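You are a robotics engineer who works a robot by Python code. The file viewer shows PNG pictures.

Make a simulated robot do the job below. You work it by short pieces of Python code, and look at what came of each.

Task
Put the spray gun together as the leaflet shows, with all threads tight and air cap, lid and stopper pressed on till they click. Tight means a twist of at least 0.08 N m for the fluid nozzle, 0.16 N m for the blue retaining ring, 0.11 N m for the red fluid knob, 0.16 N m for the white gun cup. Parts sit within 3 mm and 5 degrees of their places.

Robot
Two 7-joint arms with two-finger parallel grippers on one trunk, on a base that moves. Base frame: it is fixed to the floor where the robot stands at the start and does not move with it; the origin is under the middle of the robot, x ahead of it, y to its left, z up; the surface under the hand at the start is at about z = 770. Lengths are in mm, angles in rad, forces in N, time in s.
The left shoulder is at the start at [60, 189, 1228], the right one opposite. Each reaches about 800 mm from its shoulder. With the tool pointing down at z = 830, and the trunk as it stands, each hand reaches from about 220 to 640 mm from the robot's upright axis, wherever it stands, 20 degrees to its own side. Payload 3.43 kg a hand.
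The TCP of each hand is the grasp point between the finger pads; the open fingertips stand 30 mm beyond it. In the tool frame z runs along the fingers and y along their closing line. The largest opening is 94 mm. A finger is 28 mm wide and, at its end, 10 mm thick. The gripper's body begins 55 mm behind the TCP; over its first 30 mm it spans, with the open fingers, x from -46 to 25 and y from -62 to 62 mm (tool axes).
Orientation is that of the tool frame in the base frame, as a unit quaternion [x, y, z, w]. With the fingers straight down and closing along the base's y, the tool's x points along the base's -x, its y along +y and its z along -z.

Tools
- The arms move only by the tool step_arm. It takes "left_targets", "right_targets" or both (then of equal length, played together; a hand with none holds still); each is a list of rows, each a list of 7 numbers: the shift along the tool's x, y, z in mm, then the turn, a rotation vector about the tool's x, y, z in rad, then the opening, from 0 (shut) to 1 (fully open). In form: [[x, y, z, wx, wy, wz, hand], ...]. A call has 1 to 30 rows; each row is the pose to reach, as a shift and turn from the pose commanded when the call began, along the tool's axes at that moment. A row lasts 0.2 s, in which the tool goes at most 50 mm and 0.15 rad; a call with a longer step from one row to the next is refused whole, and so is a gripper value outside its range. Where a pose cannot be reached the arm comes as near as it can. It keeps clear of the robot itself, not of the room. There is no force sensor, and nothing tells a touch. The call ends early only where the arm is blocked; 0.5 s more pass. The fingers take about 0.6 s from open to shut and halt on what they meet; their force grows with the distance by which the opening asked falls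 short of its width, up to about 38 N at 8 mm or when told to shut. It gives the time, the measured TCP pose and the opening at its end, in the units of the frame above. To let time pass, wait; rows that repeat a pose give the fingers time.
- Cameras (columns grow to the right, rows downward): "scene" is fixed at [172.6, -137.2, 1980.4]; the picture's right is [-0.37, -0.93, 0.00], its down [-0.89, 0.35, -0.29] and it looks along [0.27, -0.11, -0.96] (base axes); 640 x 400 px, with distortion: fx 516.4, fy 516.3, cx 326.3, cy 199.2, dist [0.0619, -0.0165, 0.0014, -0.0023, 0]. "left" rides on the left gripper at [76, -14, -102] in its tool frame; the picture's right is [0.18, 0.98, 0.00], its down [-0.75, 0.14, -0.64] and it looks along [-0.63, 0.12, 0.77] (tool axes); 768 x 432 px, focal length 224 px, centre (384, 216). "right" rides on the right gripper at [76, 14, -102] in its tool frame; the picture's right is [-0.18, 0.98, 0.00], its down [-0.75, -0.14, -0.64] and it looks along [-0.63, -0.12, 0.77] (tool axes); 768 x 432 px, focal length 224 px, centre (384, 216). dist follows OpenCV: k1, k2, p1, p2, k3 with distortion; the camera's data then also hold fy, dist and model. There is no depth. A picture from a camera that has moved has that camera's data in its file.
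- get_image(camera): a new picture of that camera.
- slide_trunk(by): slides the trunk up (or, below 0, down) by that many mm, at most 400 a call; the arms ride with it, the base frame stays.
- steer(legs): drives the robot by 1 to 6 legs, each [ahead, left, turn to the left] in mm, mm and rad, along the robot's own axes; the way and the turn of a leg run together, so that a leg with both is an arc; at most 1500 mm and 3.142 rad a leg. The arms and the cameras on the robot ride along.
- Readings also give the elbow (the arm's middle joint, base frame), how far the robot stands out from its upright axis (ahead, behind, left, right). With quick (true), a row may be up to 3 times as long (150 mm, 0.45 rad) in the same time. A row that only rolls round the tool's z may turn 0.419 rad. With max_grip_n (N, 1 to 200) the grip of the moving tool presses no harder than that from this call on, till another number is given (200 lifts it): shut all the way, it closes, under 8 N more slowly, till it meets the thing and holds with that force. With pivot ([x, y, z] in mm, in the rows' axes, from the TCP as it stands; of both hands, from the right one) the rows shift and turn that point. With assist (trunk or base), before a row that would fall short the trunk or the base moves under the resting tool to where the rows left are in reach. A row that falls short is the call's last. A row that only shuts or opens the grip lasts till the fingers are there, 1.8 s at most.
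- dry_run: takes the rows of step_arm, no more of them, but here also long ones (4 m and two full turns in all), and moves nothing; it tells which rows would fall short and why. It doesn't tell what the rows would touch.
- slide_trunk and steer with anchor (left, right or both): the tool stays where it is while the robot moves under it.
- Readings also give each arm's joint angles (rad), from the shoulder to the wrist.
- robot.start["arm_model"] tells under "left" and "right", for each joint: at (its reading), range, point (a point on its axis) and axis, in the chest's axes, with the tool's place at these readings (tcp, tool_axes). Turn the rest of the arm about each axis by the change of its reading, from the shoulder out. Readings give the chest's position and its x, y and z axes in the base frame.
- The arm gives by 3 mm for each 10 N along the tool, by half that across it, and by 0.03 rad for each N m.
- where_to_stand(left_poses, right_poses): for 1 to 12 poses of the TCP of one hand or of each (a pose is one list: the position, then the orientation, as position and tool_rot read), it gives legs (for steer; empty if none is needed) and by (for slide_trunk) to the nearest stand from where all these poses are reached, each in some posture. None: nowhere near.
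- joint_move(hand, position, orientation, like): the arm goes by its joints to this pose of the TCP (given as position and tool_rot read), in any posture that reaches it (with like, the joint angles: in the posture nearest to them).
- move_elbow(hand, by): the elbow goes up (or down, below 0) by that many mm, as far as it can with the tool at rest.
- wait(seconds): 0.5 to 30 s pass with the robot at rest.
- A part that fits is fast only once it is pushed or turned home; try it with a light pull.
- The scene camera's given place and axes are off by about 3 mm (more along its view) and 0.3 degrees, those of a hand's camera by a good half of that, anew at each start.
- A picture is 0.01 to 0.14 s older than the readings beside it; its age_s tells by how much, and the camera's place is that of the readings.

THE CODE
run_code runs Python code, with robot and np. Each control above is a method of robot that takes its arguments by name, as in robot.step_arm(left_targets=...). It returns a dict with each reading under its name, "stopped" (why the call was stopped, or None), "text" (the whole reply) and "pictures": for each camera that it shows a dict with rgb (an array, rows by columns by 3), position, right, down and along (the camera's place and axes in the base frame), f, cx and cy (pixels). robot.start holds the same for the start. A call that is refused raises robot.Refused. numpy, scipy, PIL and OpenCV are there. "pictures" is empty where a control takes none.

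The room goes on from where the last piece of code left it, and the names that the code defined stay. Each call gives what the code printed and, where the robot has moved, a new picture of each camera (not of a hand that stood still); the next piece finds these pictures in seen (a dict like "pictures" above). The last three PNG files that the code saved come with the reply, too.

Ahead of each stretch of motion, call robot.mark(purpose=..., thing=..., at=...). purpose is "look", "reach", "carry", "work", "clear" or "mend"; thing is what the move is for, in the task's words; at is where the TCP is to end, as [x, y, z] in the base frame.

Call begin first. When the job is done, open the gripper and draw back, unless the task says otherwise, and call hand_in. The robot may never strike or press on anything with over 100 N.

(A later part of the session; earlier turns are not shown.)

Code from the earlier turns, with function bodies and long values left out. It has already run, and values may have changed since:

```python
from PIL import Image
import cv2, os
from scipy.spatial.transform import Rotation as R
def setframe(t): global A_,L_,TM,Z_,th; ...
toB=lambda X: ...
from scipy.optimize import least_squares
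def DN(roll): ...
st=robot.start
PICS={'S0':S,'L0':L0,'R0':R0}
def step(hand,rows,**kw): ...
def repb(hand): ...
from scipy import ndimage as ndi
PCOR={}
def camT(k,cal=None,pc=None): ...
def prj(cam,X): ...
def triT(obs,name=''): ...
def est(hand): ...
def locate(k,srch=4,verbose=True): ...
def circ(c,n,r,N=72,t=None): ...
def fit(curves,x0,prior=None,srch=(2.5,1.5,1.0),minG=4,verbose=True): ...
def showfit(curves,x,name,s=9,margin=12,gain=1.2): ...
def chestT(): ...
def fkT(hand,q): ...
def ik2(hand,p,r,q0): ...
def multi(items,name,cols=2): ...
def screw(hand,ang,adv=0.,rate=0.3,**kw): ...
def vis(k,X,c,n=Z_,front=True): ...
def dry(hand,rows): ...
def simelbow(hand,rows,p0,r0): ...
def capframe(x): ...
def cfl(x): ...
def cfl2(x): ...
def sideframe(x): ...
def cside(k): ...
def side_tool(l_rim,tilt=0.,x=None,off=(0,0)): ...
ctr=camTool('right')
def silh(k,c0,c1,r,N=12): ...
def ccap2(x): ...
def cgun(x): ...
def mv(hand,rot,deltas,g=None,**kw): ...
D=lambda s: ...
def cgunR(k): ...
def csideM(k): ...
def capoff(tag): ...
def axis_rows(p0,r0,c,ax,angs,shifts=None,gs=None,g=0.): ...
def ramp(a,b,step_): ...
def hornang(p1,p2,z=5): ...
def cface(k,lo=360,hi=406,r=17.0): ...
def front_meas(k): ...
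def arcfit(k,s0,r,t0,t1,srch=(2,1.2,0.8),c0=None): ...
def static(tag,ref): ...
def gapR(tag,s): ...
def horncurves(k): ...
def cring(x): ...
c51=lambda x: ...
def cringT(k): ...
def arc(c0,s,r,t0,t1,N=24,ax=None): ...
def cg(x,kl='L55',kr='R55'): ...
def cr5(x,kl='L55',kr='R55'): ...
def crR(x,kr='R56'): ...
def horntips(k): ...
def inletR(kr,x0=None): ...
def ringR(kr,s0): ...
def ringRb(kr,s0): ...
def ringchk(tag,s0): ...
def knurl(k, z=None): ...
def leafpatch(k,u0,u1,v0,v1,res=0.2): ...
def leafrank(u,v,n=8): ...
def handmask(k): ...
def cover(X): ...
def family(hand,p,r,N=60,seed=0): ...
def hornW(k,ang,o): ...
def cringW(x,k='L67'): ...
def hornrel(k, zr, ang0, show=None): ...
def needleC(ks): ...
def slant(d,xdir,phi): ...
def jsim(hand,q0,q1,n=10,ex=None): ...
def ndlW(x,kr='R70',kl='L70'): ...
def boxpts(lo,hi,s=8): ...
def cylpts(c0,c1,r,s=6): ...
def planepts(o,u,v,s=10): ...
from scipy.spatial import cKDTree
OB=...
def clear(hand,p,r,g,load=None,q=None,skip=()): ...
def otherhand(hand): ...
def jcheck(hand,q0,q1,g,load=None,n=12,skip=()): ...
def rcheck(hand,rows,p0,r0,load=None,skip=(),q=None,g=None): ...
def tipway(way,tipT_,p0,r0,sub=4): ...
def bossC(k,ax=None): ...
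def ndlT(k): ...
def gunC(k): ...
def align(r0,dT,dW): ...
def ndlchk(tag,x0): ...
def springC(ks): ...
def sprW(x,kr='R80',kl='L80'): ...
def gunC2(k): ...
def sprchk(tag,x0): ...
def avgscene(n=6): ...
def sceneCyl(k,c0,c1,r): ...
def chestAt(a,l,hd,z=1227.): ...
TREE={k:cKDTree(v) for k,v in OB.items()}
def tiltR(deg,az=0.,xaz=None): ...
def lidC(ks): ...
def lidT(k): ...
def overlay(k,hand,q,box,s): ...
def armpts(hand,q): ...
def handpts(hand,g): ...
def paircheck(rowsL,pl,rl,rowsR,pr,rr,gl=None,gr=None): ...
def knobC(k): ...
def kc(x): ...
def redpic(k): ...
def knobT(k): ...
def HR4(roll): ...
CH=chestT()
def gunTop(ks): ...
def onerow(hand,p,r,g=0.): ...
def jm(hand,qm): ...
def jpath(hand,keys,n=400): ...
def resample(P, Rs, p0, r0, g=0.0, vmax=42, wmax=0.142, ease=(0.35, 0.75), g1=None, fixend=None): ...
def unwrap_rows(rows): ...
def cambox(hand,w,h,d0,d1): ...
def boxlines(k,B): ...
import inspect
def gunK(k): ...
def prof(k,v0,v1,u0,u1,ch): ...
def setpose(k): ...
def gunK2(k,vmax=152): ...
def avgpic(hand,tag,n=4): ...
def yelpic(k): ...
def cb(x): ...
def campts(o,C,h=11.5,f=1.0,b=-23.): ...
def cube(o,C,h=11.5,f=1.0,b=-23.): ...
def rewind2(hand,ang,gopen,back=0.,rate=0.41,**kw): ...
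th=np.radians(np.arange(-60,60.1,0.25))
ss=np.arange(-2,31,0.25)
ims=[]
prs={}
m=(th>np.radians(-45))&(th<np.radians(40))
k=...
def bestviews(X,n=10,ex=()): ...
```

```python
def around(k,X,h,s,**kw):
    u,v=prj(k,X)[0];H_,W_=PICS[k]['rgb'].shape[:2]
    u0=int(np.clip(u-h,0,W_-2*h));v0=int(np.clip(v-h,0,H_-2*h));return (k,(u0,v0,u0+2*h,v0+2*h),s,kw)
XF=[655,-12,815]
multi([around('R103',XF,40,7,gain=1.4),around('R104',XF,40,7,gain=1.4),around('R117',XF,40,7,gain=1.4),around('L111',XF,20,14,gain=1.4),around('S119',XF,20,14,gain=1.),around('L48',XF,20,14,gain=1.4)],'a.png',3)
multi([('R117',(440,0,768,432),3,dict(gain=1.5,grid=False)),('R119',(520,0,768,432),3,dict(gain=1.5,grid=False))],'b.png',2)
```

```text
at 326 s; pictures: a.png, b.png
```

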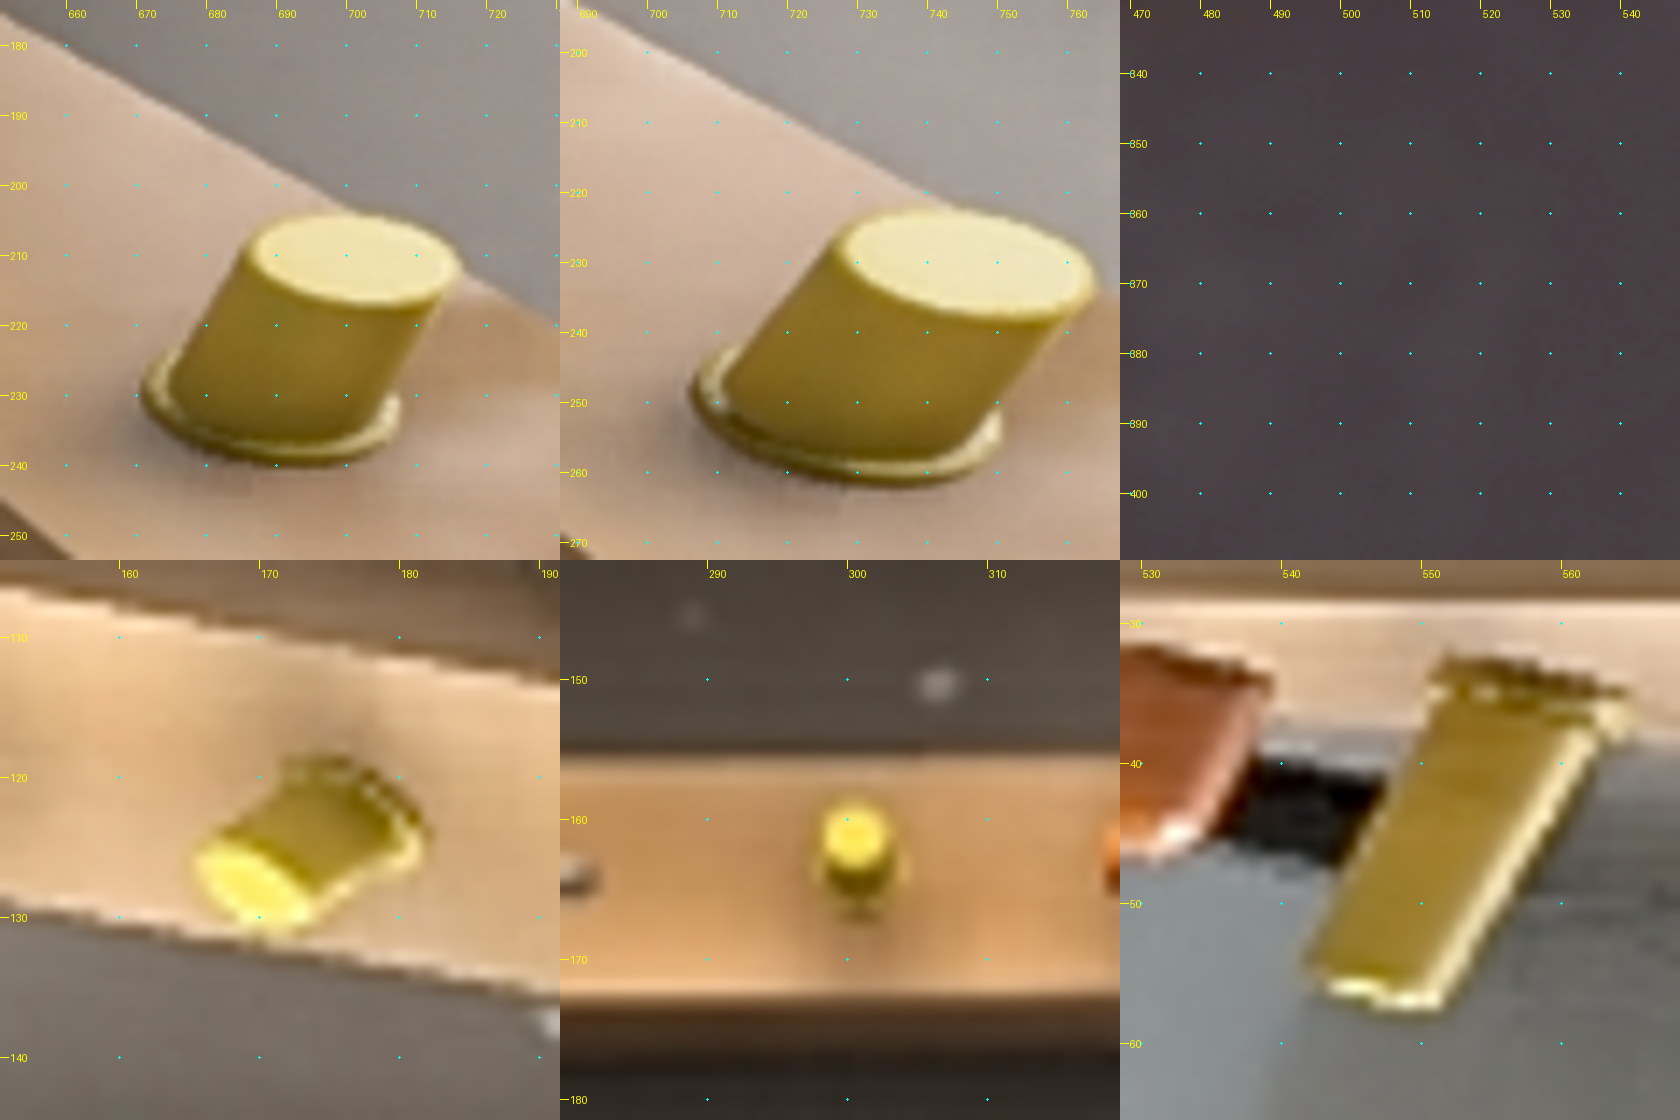

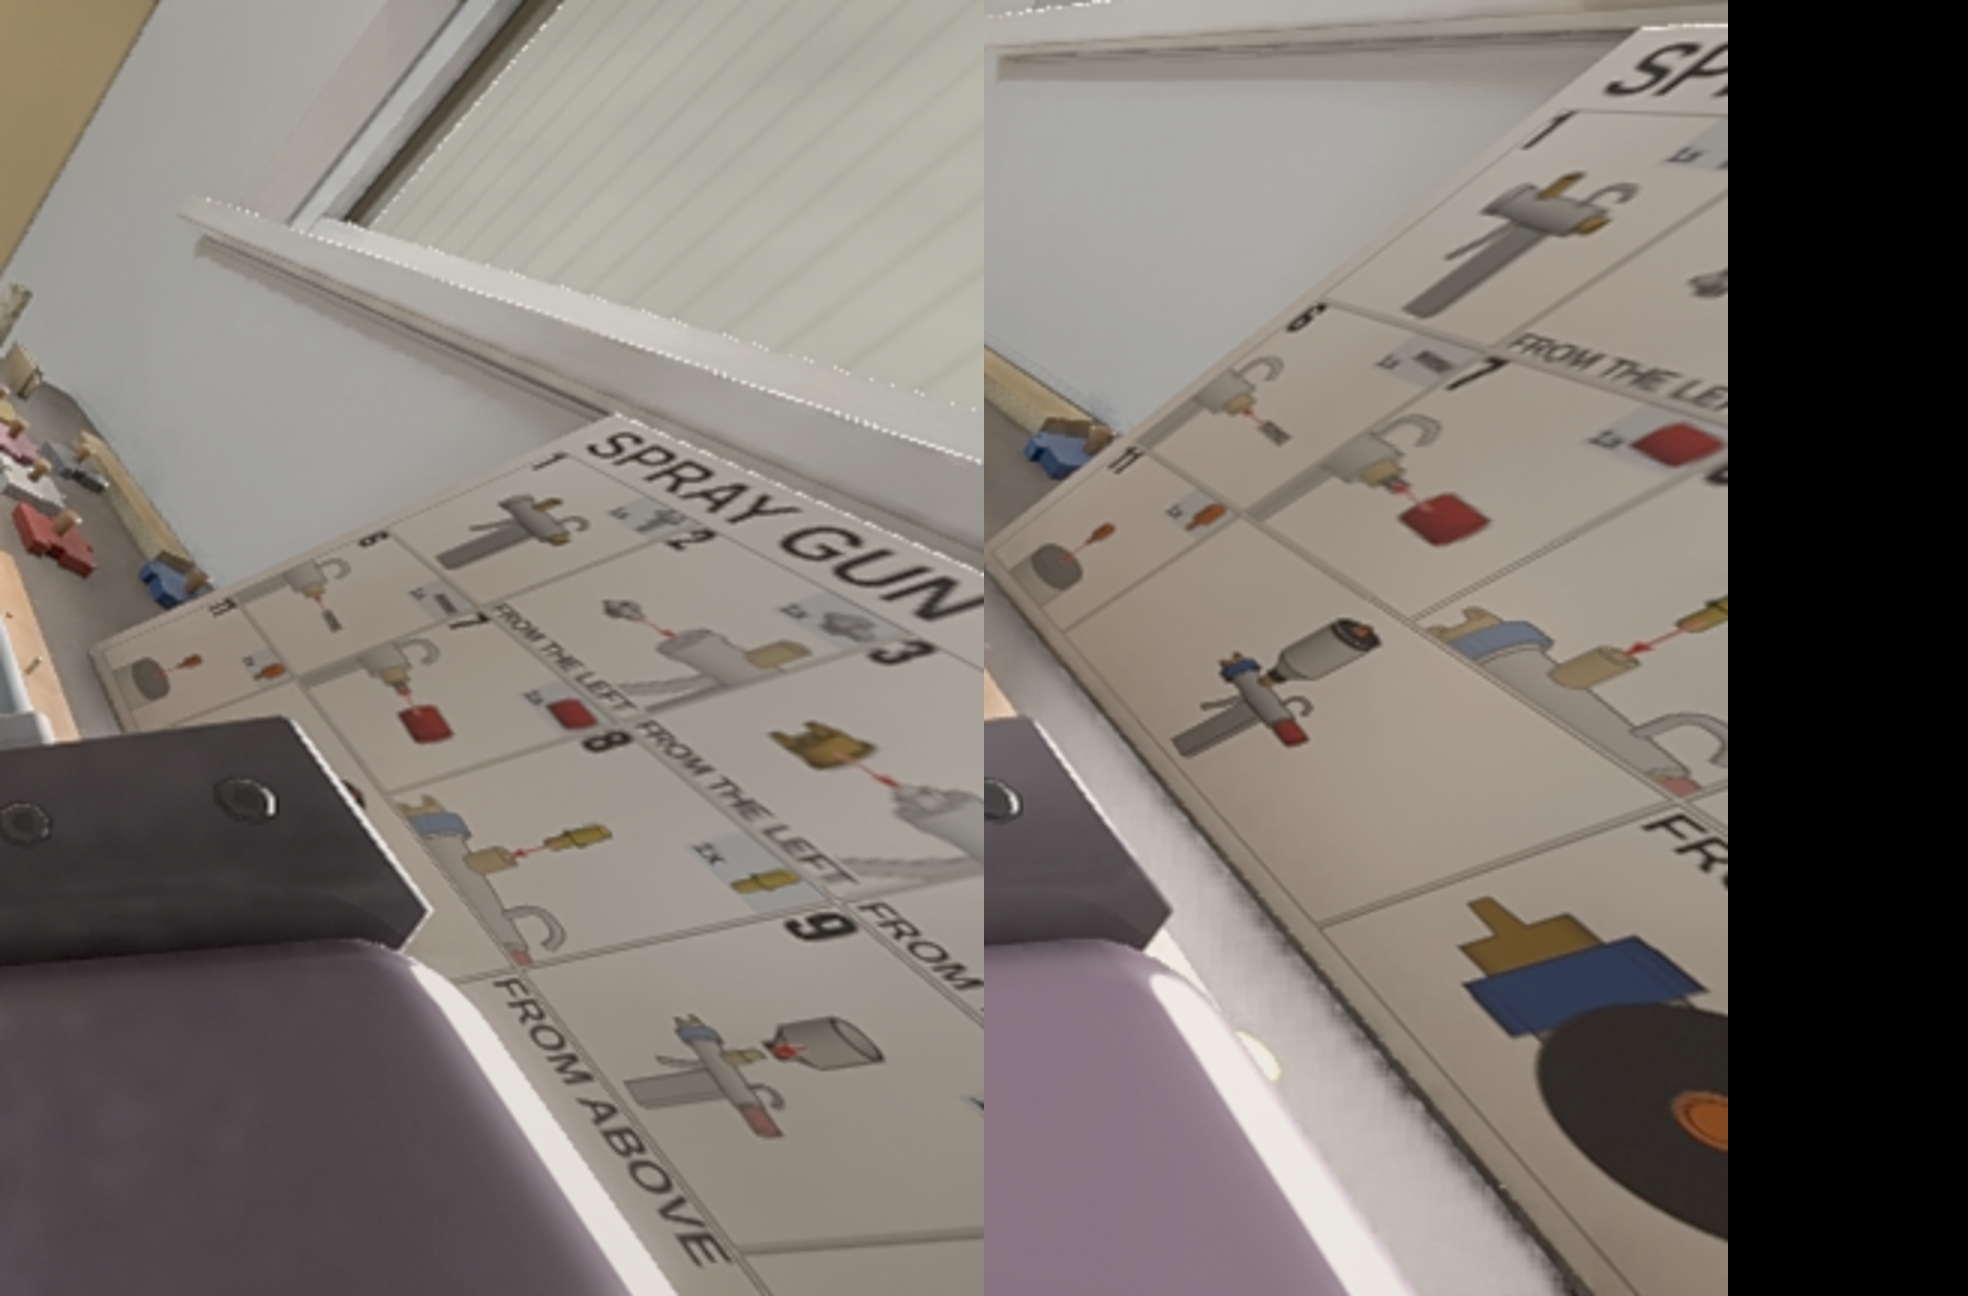

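```python
print(triT([('R103',701.3,210.5),('R104',745.5,230.2),('L111',169.5,127.7),('S119',300.6,161.2)],'filter top'))
def filtC(ks):
    def c(x):
        o=np.array(x[:3]);out=[]
        for k in ks:
            X0=circ(o,Z_,x[3],48);out.append((k,None,X0))
            c1=o-Z_*x[4];X1=circ(c1,Z_,x[5],48);out.append((k,None,X1,vis(k,X1,c1)))
            out+=[(k,None,X) for X in silh(k,o-Z_*2,o-Z_*15,x[3],8)]
        return out
    return c
xf=fit(filtC(['R103','R104','L111']),[655,-13,823,6,21,7.5],prior=[3,3,3,1,2,1],srch=(4,3,2,1.2))
showfit(filtC(['R103','R104','L111']),xf,'a.png',s=8)
ims=[leafpatch('R117',165,345,85,185,0.15),leafpatch('R119',0,180,0,185,0.25)]
Image.fromarray(ims[0]).save('b.png');Image.fromarray(ims[1]).save('c.png')
```

```text
filter top [656.78 -14.03 819.39] res [ 0.18 -0.05 -0.11 -0.1   0.16 -0.35  0.45  0.1 ]
[656.78 -14.03 819.39]
fit [656.42 -13.98 819.77   5.31  20.98   6.77] n [47, 21, 6, 8, 45, 23, 8, 7, 47, 23, 8, 7] rms px 0.5 sd [0.07 0.05 0.08 0.02 0.17 0.11]
at 326 s; pictures: a.png, b.png, c.png
```

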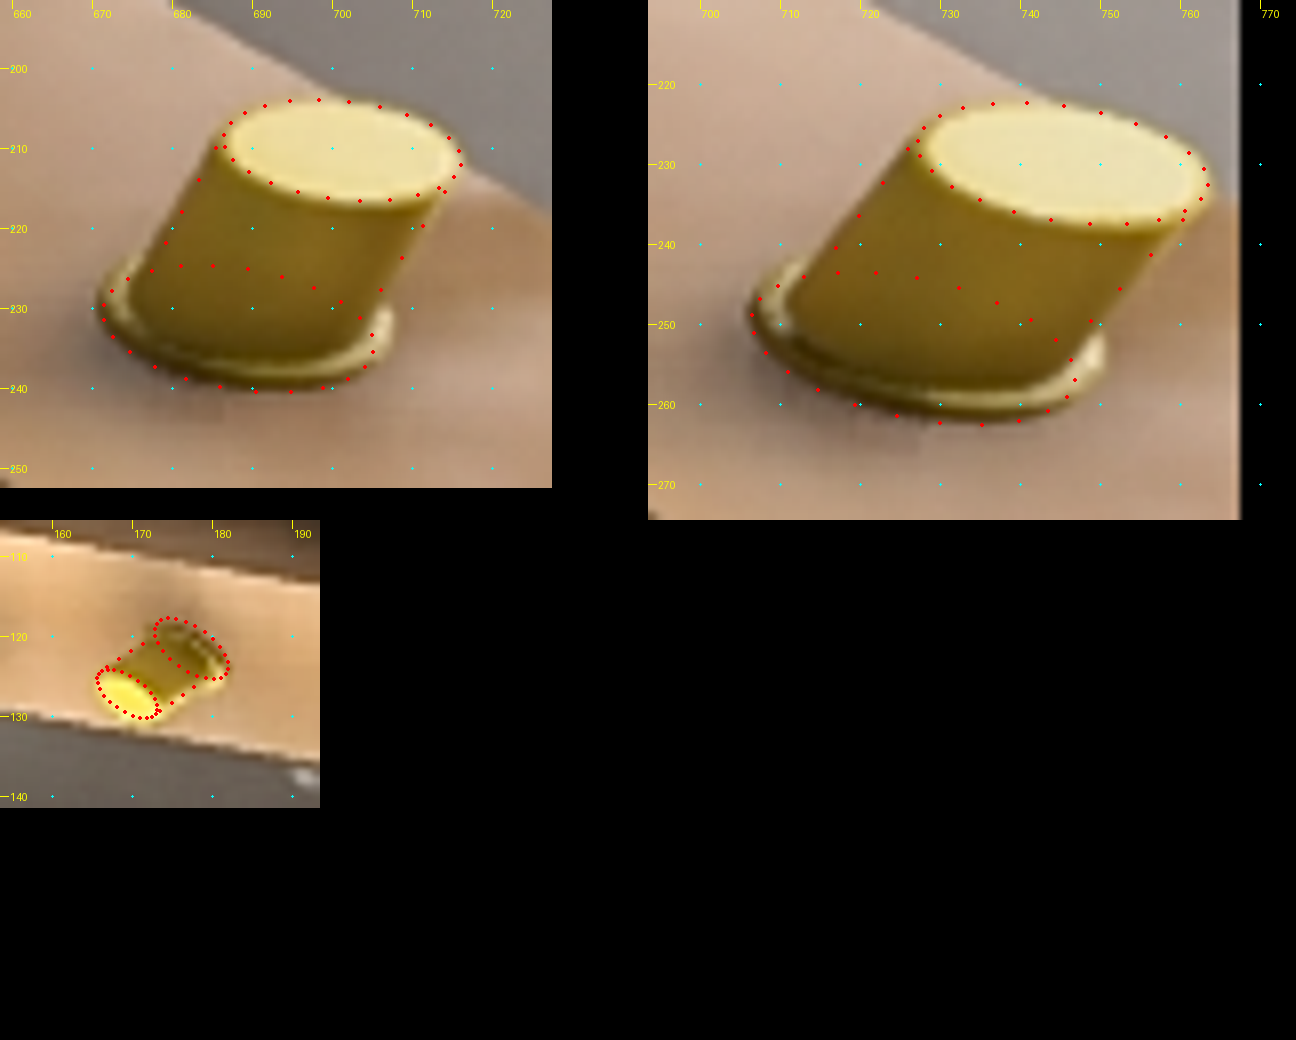

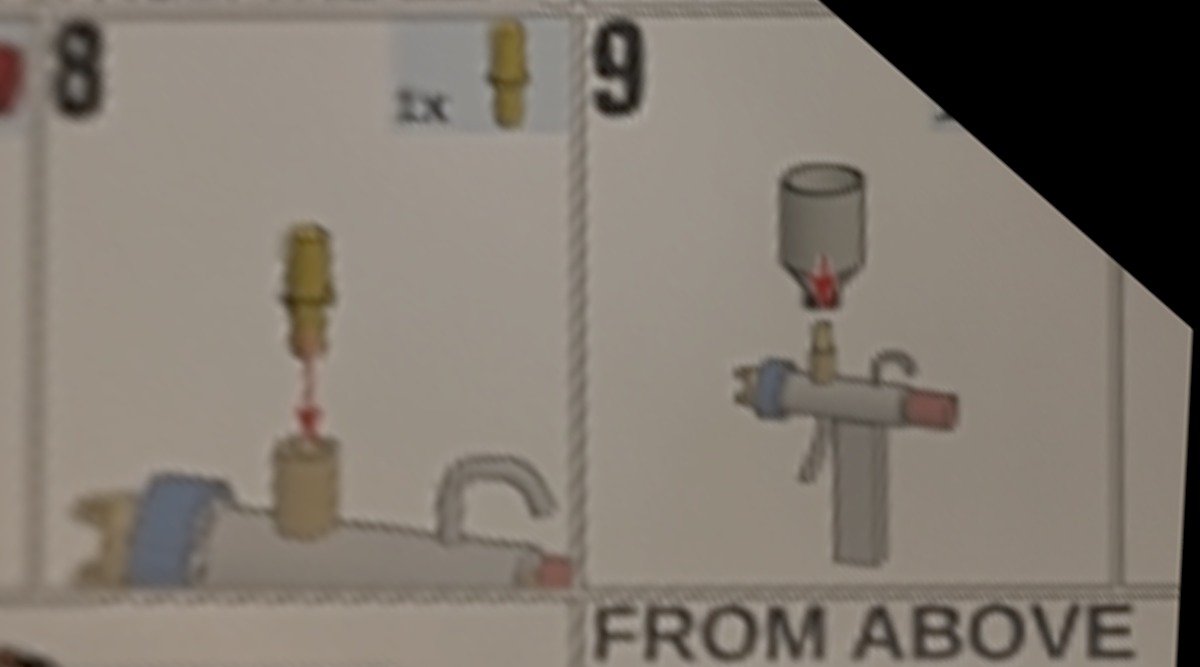

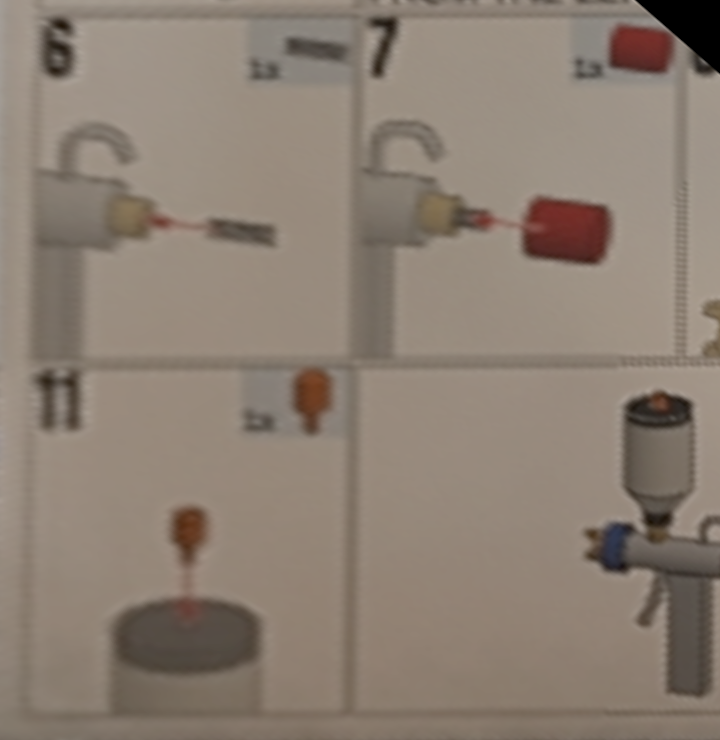

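```python
XC=[656,-113,855]
multi([around('L111',XC,62,6,gain=1.0),around('S119',[656,-100,850],32,11.5,gain=1.),around('R101',XC,70,5,gain=1.),around('L65',XC,62,6,gain=1.)],'a.png',2)
XS=[656,-63,810]
multi([around('L111',XS,16,14,gain=1.3),around('S119',XS,16,14,gain=1.),around('L48',XS,16,14,gain=1.3),around('L95',XS,16,14,gain=1.3),around('L65',XS,16,14,gain=1.3),around('L16',XS,16,14,gain=1.3)],'b.png',3)
```

```text
at 326 s; pictures: a.png, b.png
```

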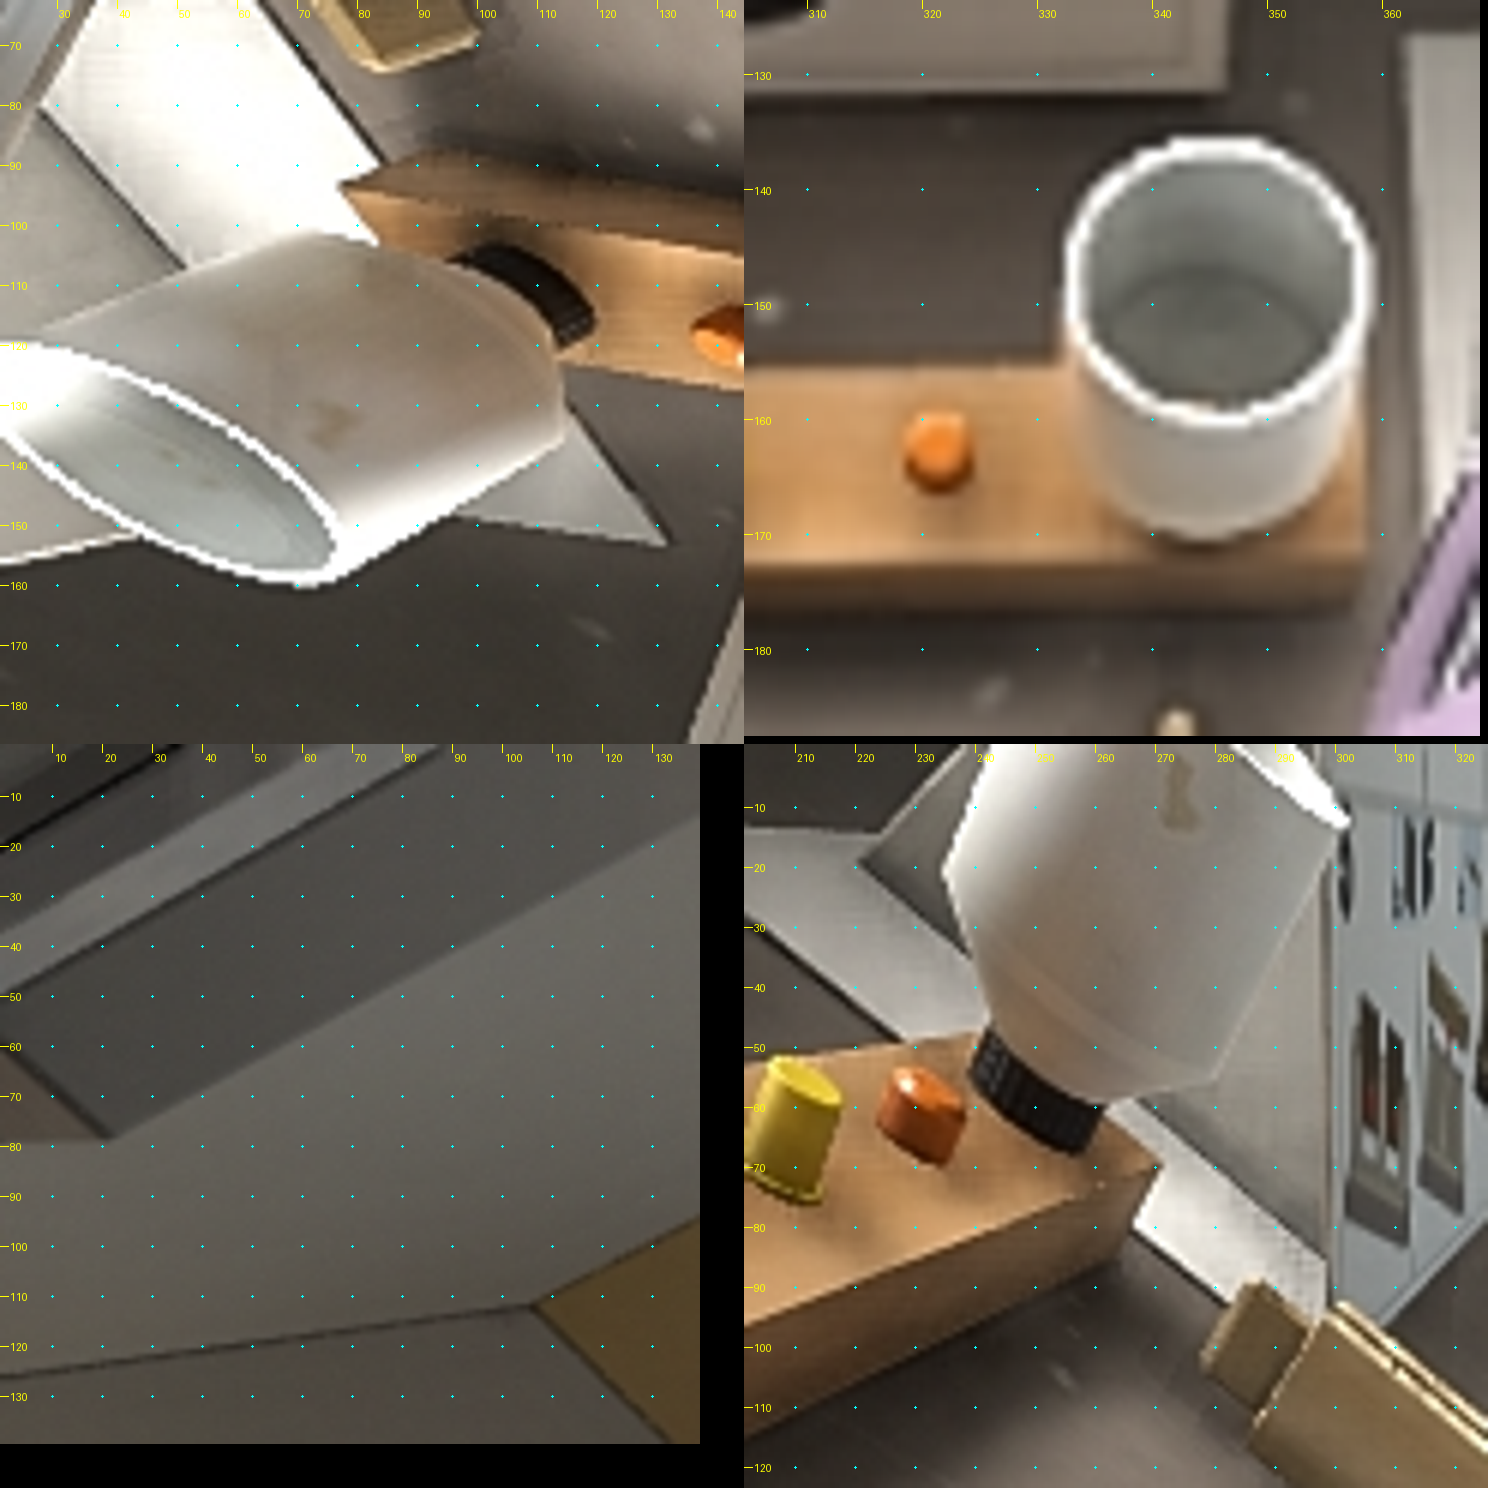

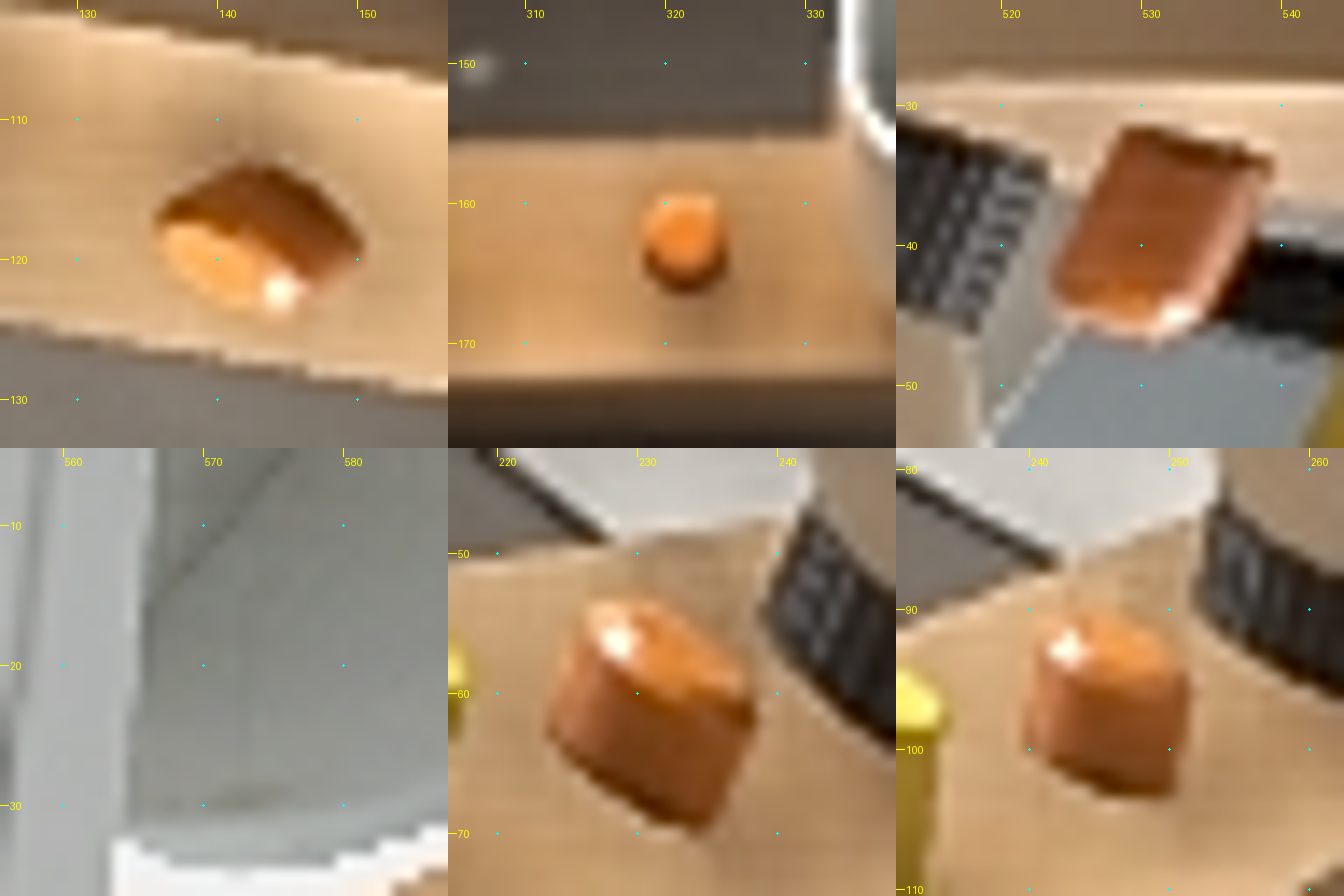

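```python
def cupC(ks):
    def c(x):
        o=np.array(x[:3]);out=[];ax=np.array([x[6],x[7],1]);ax/=np.linalg.norm(ax)
        for k in ks:
            X0=circ(o,ax,x[3],72);out.append((k,None,X0,~vis(k,X0,o,ax)))
            X1=circ(o,ax,x[4],72);out.append((k,None,X1))
            c1=o-ax*x[5];X2=circ(c1,ax,x[3],72)
            if k[0]=='S': out.append((k,None,X2,vis(k,X2,c1,ax)&(prj(k,X2)[:,1]>166)))
            else: out+=[(k,None,X) for X in silh(k,o-ax*6,o-ax*50,x[3],14)]
        return out
    return c
print(triT([('L111',48.5,139.8),('S119',345.8,148.0)],'cup top'))
xc=fit(cupC(['L111','S119']),[657,-114,896,29.5,27,60,0,0],prior=[3,3,4,1,1,6,0.01,0.01],srch=(3,2,1.2,0.8))
showfit(cupC(['L111','S119']),xc,'a.png',s=9)
print(triT([('L111',140.7,120.3),('S119',321.5,162.0)],'stopper top'))
```

```text
cup top [ 656.   -118.67  900.37] res [0.02 0.21 0.11 0.36]
[ 656.   -118.67  900.37]
fit [ 658.94 -118.31  899.91   29.55   29.53   67.35    0.02   -0.  ] n [21, 45, 14, 12, 37, 70, 20] rms px 0.3 sd [0.12 0.13 0.12 0.06 0.1  0.71 0.   0.  ]
stopper top [657.22 -63.11 812.8 ] res [-0.   -0.02 -0.01 -0.02]
[657.22 -63.11 812.8 ]
at 326 s; pictures: a.png
```

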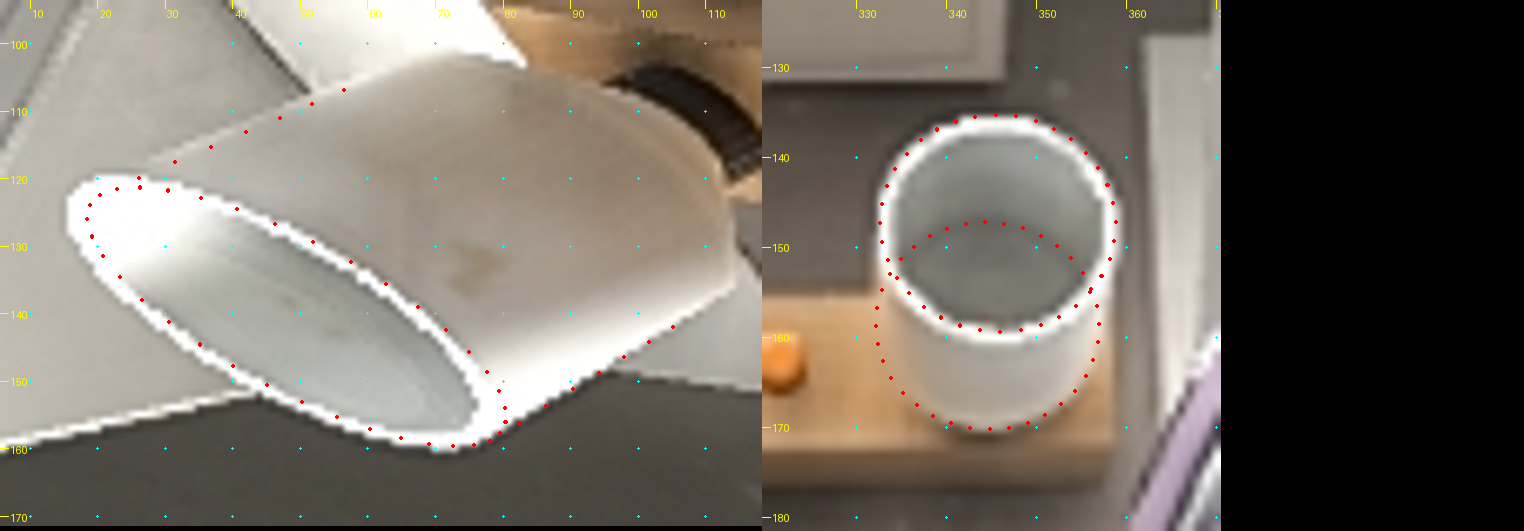

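```python
FT=np.array([656.5,-14.0,819.6]);CT_=np.array([656.5,-118.6,900.2]);STP=np.array([657.2,-63.1,813.])
def setob(n,P): OB[n]=P;TREE[n]=cKDTree(P)
setob('cup',cylpts(CT_,CT_-[0,0,75],30.5,4));setob('filt',cylpts(FT,FT-[0,0,20],6,2));setob('stop',cylpts(STP,STP-[0,0,13],7,2))
setob('boss',cylpts([485.2,26,908.4],[485,62,908],12.6,2))
otherhand('left')
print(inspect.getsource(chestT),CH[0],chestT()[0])
q0=np.array(st['right_joint angles'])
Pg=FT+[0,0,15.8]
for ro in (0,0.5,1.0,1.57):
    for P in (Pg+[0,0,70],Pg,np.array([484.7,127.4,945+60])):
        q,e1,e2=ik2('right',P,DN(ro),np.array([0.3,0.6,0.3,1.2,-0.3,0.8,ro]))
        print(ro,np.round(P),np.round(q,2),round(e1,1),round(e2,3),clear('right',P,DN(ro),0.3,None,q,skip=('filt',)))
```

```text
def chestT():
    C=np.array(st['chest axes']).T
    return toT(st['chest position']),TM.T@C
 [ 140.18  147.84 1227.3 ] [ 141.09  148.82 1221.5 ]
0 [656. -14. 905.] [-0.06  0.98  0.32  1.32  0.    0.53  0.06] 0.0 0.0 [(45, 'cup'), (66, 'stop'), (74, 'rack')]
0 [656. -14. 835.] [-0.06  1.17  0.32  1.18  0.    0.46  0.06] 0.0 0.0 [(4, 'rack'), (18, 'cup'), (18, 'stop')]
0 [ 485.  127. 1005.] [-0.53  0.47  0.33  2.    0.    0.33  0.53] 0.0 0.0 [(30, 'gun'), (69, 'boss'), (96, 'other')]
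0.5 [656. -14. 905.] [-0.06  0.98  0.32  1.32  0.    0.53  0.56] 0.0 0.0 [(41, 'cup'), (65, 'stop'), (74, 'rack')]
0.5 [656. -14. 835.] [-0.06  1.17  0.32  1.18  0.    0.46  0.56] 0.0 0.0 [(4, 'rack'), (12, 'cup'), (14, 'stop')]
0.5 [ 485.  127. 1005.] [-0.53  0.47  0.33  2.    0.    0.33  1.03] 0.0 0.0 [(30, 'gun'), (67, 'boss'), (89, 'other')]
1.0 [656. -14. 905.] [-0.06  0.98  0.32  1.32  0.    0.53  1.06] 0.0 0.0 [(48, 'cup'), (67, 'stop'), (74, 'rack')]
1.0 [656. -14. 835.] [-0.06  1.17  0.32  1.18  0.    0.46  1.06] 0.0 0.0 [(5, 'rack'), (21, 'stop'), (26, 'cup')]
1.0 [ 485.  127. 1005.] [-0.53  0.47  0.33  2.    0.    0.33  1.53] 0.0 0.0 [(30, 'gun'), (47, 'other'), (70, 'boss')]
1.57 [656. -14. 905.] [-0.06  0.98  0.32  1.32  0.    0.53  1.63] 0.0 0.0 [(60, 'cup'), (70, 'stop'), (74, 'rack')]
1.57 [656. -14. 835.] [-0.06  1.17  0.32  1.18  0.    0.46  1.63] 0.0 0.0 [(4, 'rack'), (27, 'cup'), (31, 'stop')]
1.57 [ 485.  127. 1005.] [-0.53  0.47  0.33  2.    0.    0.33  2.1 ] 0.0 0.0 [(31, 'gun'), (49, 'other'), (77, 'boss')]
at 326 s; pictures: none, as the robot has not moved
```

```python
CH=chestT()
p0,r0=est('right');q0=np.array(st['right_joint angles'])
rF=DN(0.9);Pf=Pg+[0,0,42]
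q1=ik2('right',p0+[3,-14,14],r0,q0)[0]
r2=R.from_rotvec([-0.12,0,-0.08]).as_matrix()@r0
q2=ik2('right',p0+[20,-26,55],r2,q1)[0]
q5=ik2('right',Pf,rF,np.array([0.1,1.1,0.3,1.3,-0.3,0.6,1.0]))[0]
q4=ik2('right',Pf+[-12,0,48],R.from_rotvec([0.08,-0.1,0]).as_matrix()@rF,np.array([0.15,0.9,0.3,1.4,-0.5,0.4,1.3]))[0]
print(q1,q2,q4,q5)
q3=(q2+q4)/2;q3[4]=-1.45;q3[6]=2.2
Q,P,Rs=jpath('right',[(0,q0),(0.5,q1),(1.3,q2),(3,q3),(4.7,q4),(5.5,q5)])
rows=unwrap_rows(resample(P,Rs,p0,r0,g=0.33))
print(len(rows))
q=q0
for w in rows:
    p=p0+r0@w[:3];r=r0@R.from_rotvec(w[3:6]).as_matrix();i=np.argmin(np.linalg.norm(P-p,axis=1)+100*np.linalg.norm(Rs-r,axis=(1,2)))
    print(np.round(p),np.round(r[:,2],2),np.round(Q[i],2),clear('right',p,r,0.33,None,Q[i]))
dry('right',rows)
```

```text
[ 0.49  1.42  0.25  1.53 -2.07 -1.53  2.82] [ 0.51  1.21  0.25  1.72 -2.01 -1.43  2.83] [-0.02  0.85  0.31  1.54  0.23  0.35  0.71] [-0.06  1.04  0.3   1.3   0.    0.49  0.96]
20
[485.  15. 917.] [-0.01  1.   -0.  ] [ 0.48  1.44  0.25  1.53 -2.06 -1.53  2.81] [(1, 'boss'), (20, 'gun'), (54, 'stile')]
[494.   4. 942.] [ 0.02  1.   -0.04] [ 0.5   1.34  0.25  1.61 -2.05 -1.51  2.83] [(2, 'boss'), (29, 'gun'), (80, 'stile')]
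[509.  -4. 962.] [ 0.08  0.99 -0.15] [ 0.51  1.2   0.25  1.72 -2.   -1.41  2.83] [(17, 'boss'), (36, 'gun'), (92, 'cup')]
[528.  -8. 953.] [ 0.11  0.96 -0.25] [ 0.49  1.16  0.26  1.71 -1.95 -1.32  2.79] [(20, 'boss'), (40, 'gun'), (84, 'cup')]
[544. -10. 940.] [ 0.14  0.92 -0.36] [ 0.46  1.14  0.26  1.7  -1.9  -1.21  2.74] [(28, 'boss'), (50, 'gun'), (70, 'cup')]
[559. -12. 927.] [ 0.17  0.88 -0.45] [ 0.43  1.12  0.26  1.69 -1.85 -1.12  2.67] [(39, 'boss'), (54, 'cup'), (58, 'gun')]
[575. -15. 914.] [ 0.2   0.82 -0.54] [ 0.4   1.1   0.27  1.68 -1.79 -1.02  2.6 ] [(40, 'cup'), (55, 'boss'), (74, 'gun')]
[591. -19. 903.] [ 0.23  0.75 -0.62] [ 0.37  1.09  0.27  1.67 -1.73 -0.91  2.53] [(28, 'cup'), (73, 'boss'), (75, 'filt')]
[606. -25. 894.] [ 0.26  0.67 -0.69] [ 0.33  1.07  0.27  1.66 -1.66 -0.81  2.44] [(18, 'cup'), (57, 'filt'), (59, 'rack')]
[622. -31. 887.] [ 0.3   0.59 -0.75] [ 0.29  1.06  0.28  1.64 -1.58 -0.7   2.35] [(9, 'cup'), (42, 'filt'), (46, 'rack')]
[638. -40. 883.] [ 0.33  0.49 -0.81] [ 0.26  1.04  0.28  1.63 -1.5  -0.6   2.26] [(10, 'cup'), (35, 'stop'), (38, 'filt')]
[654. -50. 884.] [ 0.37  0.38 -0.85] [ 0.23  1.02  0.28  1.62 -1.39 -0.48  2.14] [(8, 'cup'), (32, 'stop'), (37, 'filt')]
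[670. -62. 888.] [ 0.41  0.27 -0.87] [ 0.19  0.99  0.29  1.61 -1.22 -0.37  1.98] [(1, 'cup'), (36, 'stop'), (41, 'leafD')]
[681. -74. 894.] [ 0.43  0.14 -0.89] [ 0.15  0.96  0.29  1.61 -0.98 -0.25  1.76] [(1, 'cup'), (36, 'leafD'), (43, 'stop')]
[681. -81. 902.] [ 0.39  0.02 -0.92] [ 0.11  0.93  0.3   1.6  -0.64 -0.1   1.46] [(0, 'cup'), (37, 'leafD'), (54, 'stop')]
[667. -69. 911.] [ 0.27 -0.03 -0.96] [ 0.05  0.89  0.31  1.58 -0.22  0.08  1.1 ] [(1, 'cup'), (55, 'leafD'), (63, 'stop')]
[651. -36. 919.] [ 0.16  0.03 -0.99] [0.   0.86 0.31 1.56 0.12 0.25 0.8 ] [(27, 'cup'), (72, 'filt'), (75, 'stop')]
[645.  -5. 918.] [ 0.05  0.08 -1.  ] [-0.04  0.89  0.31  1.47  0.2   0.42  0.74] [(57, 'cup'), (68, 'filt'), (80, 'stop')]
[653.  -8. 889.] [ 0.01  0.04 -1.  ] [-0.06  1.    0.3   1.35  0.08  0.48  0.88] [(41, 'filt'), (51, 'cup'), (53, 'stop')]
[656. -14. 877.] [-0. -0. -1.] [-0.06  1.04  0.3   1.3   0.    0.49  0.96] [(30, 'filt'), (40, 'stop'), (41, 'cup')]
20 rows: every row is in reach
at 326 s; pictures: scene
```

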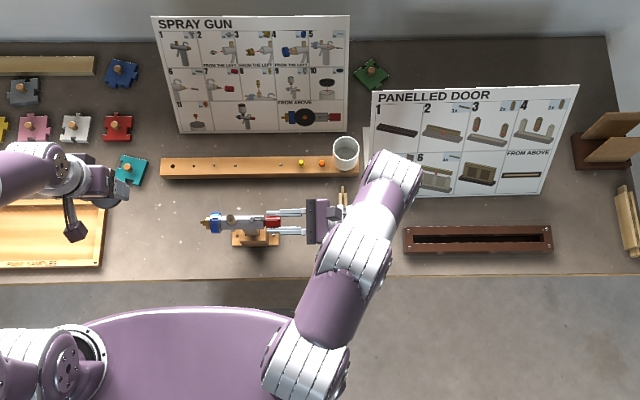

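```python
def ikp(hand,p,qg,w=(1,1,3,1,30,30,30)):
    qg=np.array(qg,float)
    s=least_squares(lambda q:np.r_[(fkT(hand,q)[0]-p)/5,np.array(w)*(q-qg)],qg);return s.x
keys=[(0,q0),(0.55,ik2('right',p0+[1,-12,20],r0,q0)[0])]
spec=[(1.5,[503,-4,972],[0.48,1.15,0.27,1.7,-1.97,-1.35,2.8]),
      (3.0,[545,-9,990],[0.35,0.9,0.3,1.7,-1.7,-0.9,2.55]),
      (4.5,[590,-12,985],[0.2,0.75,0.3,1.7,-1.2,-0.42,2.1]),
      (5.7,[625,-14,965],[0.08,0.72,0.3,1.6,-0.6,0.0,1.55]),
      (7.0,[648,-14,930],[-0.03,0.85,0.3,1.45,-0.15,0.33,1.1])]
for u,p,qg in spec:
    q=ikp('right',np.array(p,float),qg);keys.append((u,q));print(np.round(q,2),np.round(fkT('right',q)[1][:,2],2))
keys.append((8.3,q5))
Q,P,Rs=jpath('right',keys)
rows=unwrap_rows(resample(P,Rs,p0,r0,g=0.33))
print(len(rows))
for w in rows:
    p=p0+r0@w[:3];r=r0@R.from_rotvec(w[3:6]).as_matrix();i=np.argmin(np.linalg.norm(P-p,axis=1)+100*np.linalg.norm(Rs-r,axis=(1,2)))
    print(np.round(p),np.round(r[:,2],2),np.round(Q[i],2),clear('right',p,r,0.33,None,Q[i]))
dry('right',rows)
```

```text
[ 0.53  1.12  0.27  1.8  -1.97 -1.35  2.8 ] [ 0.12  0.97 -0.2 ]
[ 0.39  0.75  0.31  2.   -1.7  -0.9   2.55] [ 0.25  0.74 -0.63]
[ 0.13  0.6   0.31  2.04 -1.2  -0.42  2.1 ] [ 0.36  0.34 -0.87]
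[-0.06  0.66  0.31  1.85 -0.6   0.    1.55] [ 0.31  0.02 -0.95]
[-0.08  0.84  0.31  1.55 -0.15  0.33  1.1 ] [ 0.12 -0.04 -0.99]
18
[484.  16. 919.] [-0.01  1.   -0.  ] [ 0.47  1.42  0.25  1.55 -2.06 -1.53  2.8 ] [(1, 'boss'), (18, 'gun'), (58, 'stile')]
[493.   4. 946.] [ 0.03  1.   -0.05] [ 0.51  1.31  0.26  1.64 -2.04 -1.49  2.8 ] [(6, 'boss'), (29, 'gun'), (86, 'cup')]
[502.  -4. 969.] [ 0.1   0.98 -0.17] [ 0.53  1.15  0.27  1.78 -1.98 -1.38  2.8 ] [(23, 'boss'), (37, 'gun'), (104, 'cup')]
[512.  -8. 980.] [ 0.15  0.94 -0.29] [ 0.52  1.03  0.28  1.86 -1.92 -1.27  2.78] [(33, 'boss'), (45, 'gun'), (115, 'cup')]
[521.  -8. 986.] [ 0.18  0.9  -0.4 ] [ 0.49  0.93  0.29  1.92 -1.87 -1.16  2.73] [(40, 'boss'), (49, 'gun'), (117, 'cup')]
[530.  -7. 989.] [ 0.2   0.84 -0.5 ] [ 0.45  0.84  0.3   1.96 -1.8  -1.06  2.66] [(46, 'boss'), (51, 'gun'), (120, 'cup')]
[540.  -8. 990.] [ 0.23  0.78 -0.59] [ 0.41  0.78  0.31  1.99 -1.74 -0.95  2.59] [(55, 'boss'), (57, 'gun'), (123, 'cup')]
[553. -11. 989.] [ 0.27  0.7  -0.66] [ 0.36  0.72  0.31  2.01 -1.65 -0.84  2.51] [(62, 'boss'), (68, 'gun'), (124, 'cup')]
[566. -13. 990.] [ 0.3   0.61 -0.73] [ 0.31  0.68  0.31  2.02 -1.56 -0.74  2.42] [(71, 'boss'), (81, 'gun'), (122, 'cup')]
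[579. -12. 991.] [ 0.34  0.52 -0.79] [ 0.24  0.64  0.31  2.04 -1.44 -0.63  2.32] [(82, 'boss'), (94, 'gun'), (111, 'cup')]
[588. -12. 990.] [ 0.36  0.41 -0.84] [ 0.17  0.61  0.31  2.04 -1.3  -0.51  2.19] [(89, 'boss'), (102, 'cup'), (104, 'gun')]
[592. -13. 982.] [ 0.36  0.3  -0.89] [ 0.1   0.6   0.31  2.04 -1.14 -0.37  2.05] [(90, 'boss'), (92, 'cup'), (108, 'gun')]
[604. -14. 974.] [ 0.35  0.18 -0.92] [ 0.03  0.62  0.31  1.99 -0.95 -0.24  1.87] [(79, 'cup'), (98, 'boss'), (101, 'gun')]
[621. -12. 968.] [ 0.33  0.06 -0.94] [-0.05  0.65  0.31  1.89 -0.68 -0.06  1.63] [(68, 'cup'), (93, 'gun'), (111, 'boss')]
[635. -20. 954.] [ 0.23 -0.04 -0.97] [-0.07  0.72  0.31  1.74 -0.39  0.15  1.34] [(50, 'cup'), (95, 'gun'), (106, 'filt')]
[651. -13. 922.] [ 0.1  -0.03 -0.99] [-0.08  0.87  0.3   1.5  -0.11  0.37  1.06] [(49, 'cup'), (74, 'filt'), (83, 'stop')]
[656. -11. 892.] [ 0.02 -0.   -1.  ] [-0.07  0.99  0.3   1.35 -0.01  0.47  0.97] [(44, 'filt'), (48, 'cup'), (54, 'stop')]
[656. -14. 877.] [-0. -0. -1.] [-0.06  1.04  0.3   1.3   0.    0.49  0.96] [(30, 'filt'), (40, 'stop'), (41, 'cup')]
18 rows: every row is in reach
at 326 s; pictures: scene
```

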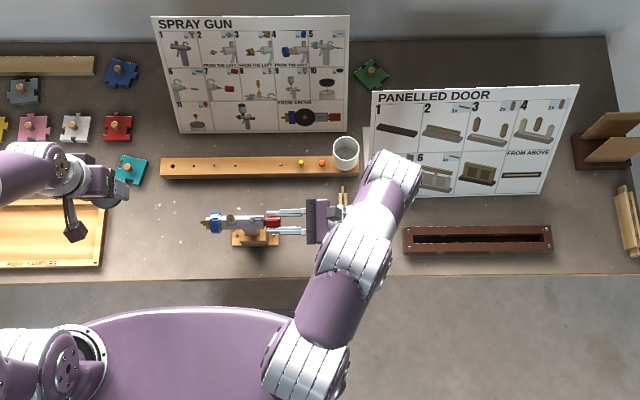

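```python
robot.mark(purpose='clear',thing='red fluid knob',at=list(map(float,toB(p0+[5,-20,40]))))
step('right',[[0,0,0,0,0,0,0.45]])
for i,w in enumerate(rows): w[6]=float(np.interp(i,[0,3,12],[0.45,0.45,0.28]))
robot.mark(purpose='reach',thing='yellow filter',at=list(map(float,toB(Pg))))
step('right',rows)
CH=chestT();repb('right')
k=avgpic('right','120');locate(k)
PICS['S120']=avgscene(4)
multi([around(k,FT-[0,0,10],45,8,gain=1.3),('S120',(190,195,300,255),9,dict(gain=1.0))],'a.png',2)
```

```text
right T [656.55 -14.21 878.81] rd [656.77 -15.31 879.  ] z [-0.0024, 0.0015, -1.0] x [-0.6224, 0.7827, 0.0027] w 26.3 q [-0.058, 1.281, -0.182, 1.597, 0.002, 0.445, 0.955] t 330.9
R120 n 4 ok 4 med 0.17 cor [ 0.13 -0.67 -0.13] [-0.67 -0.19 -0.61] tool [656.66 -14.97 878.73] [-0.0022, 0.0009, -1.0]
at 331 s; pictures: scene, right, a.png
```

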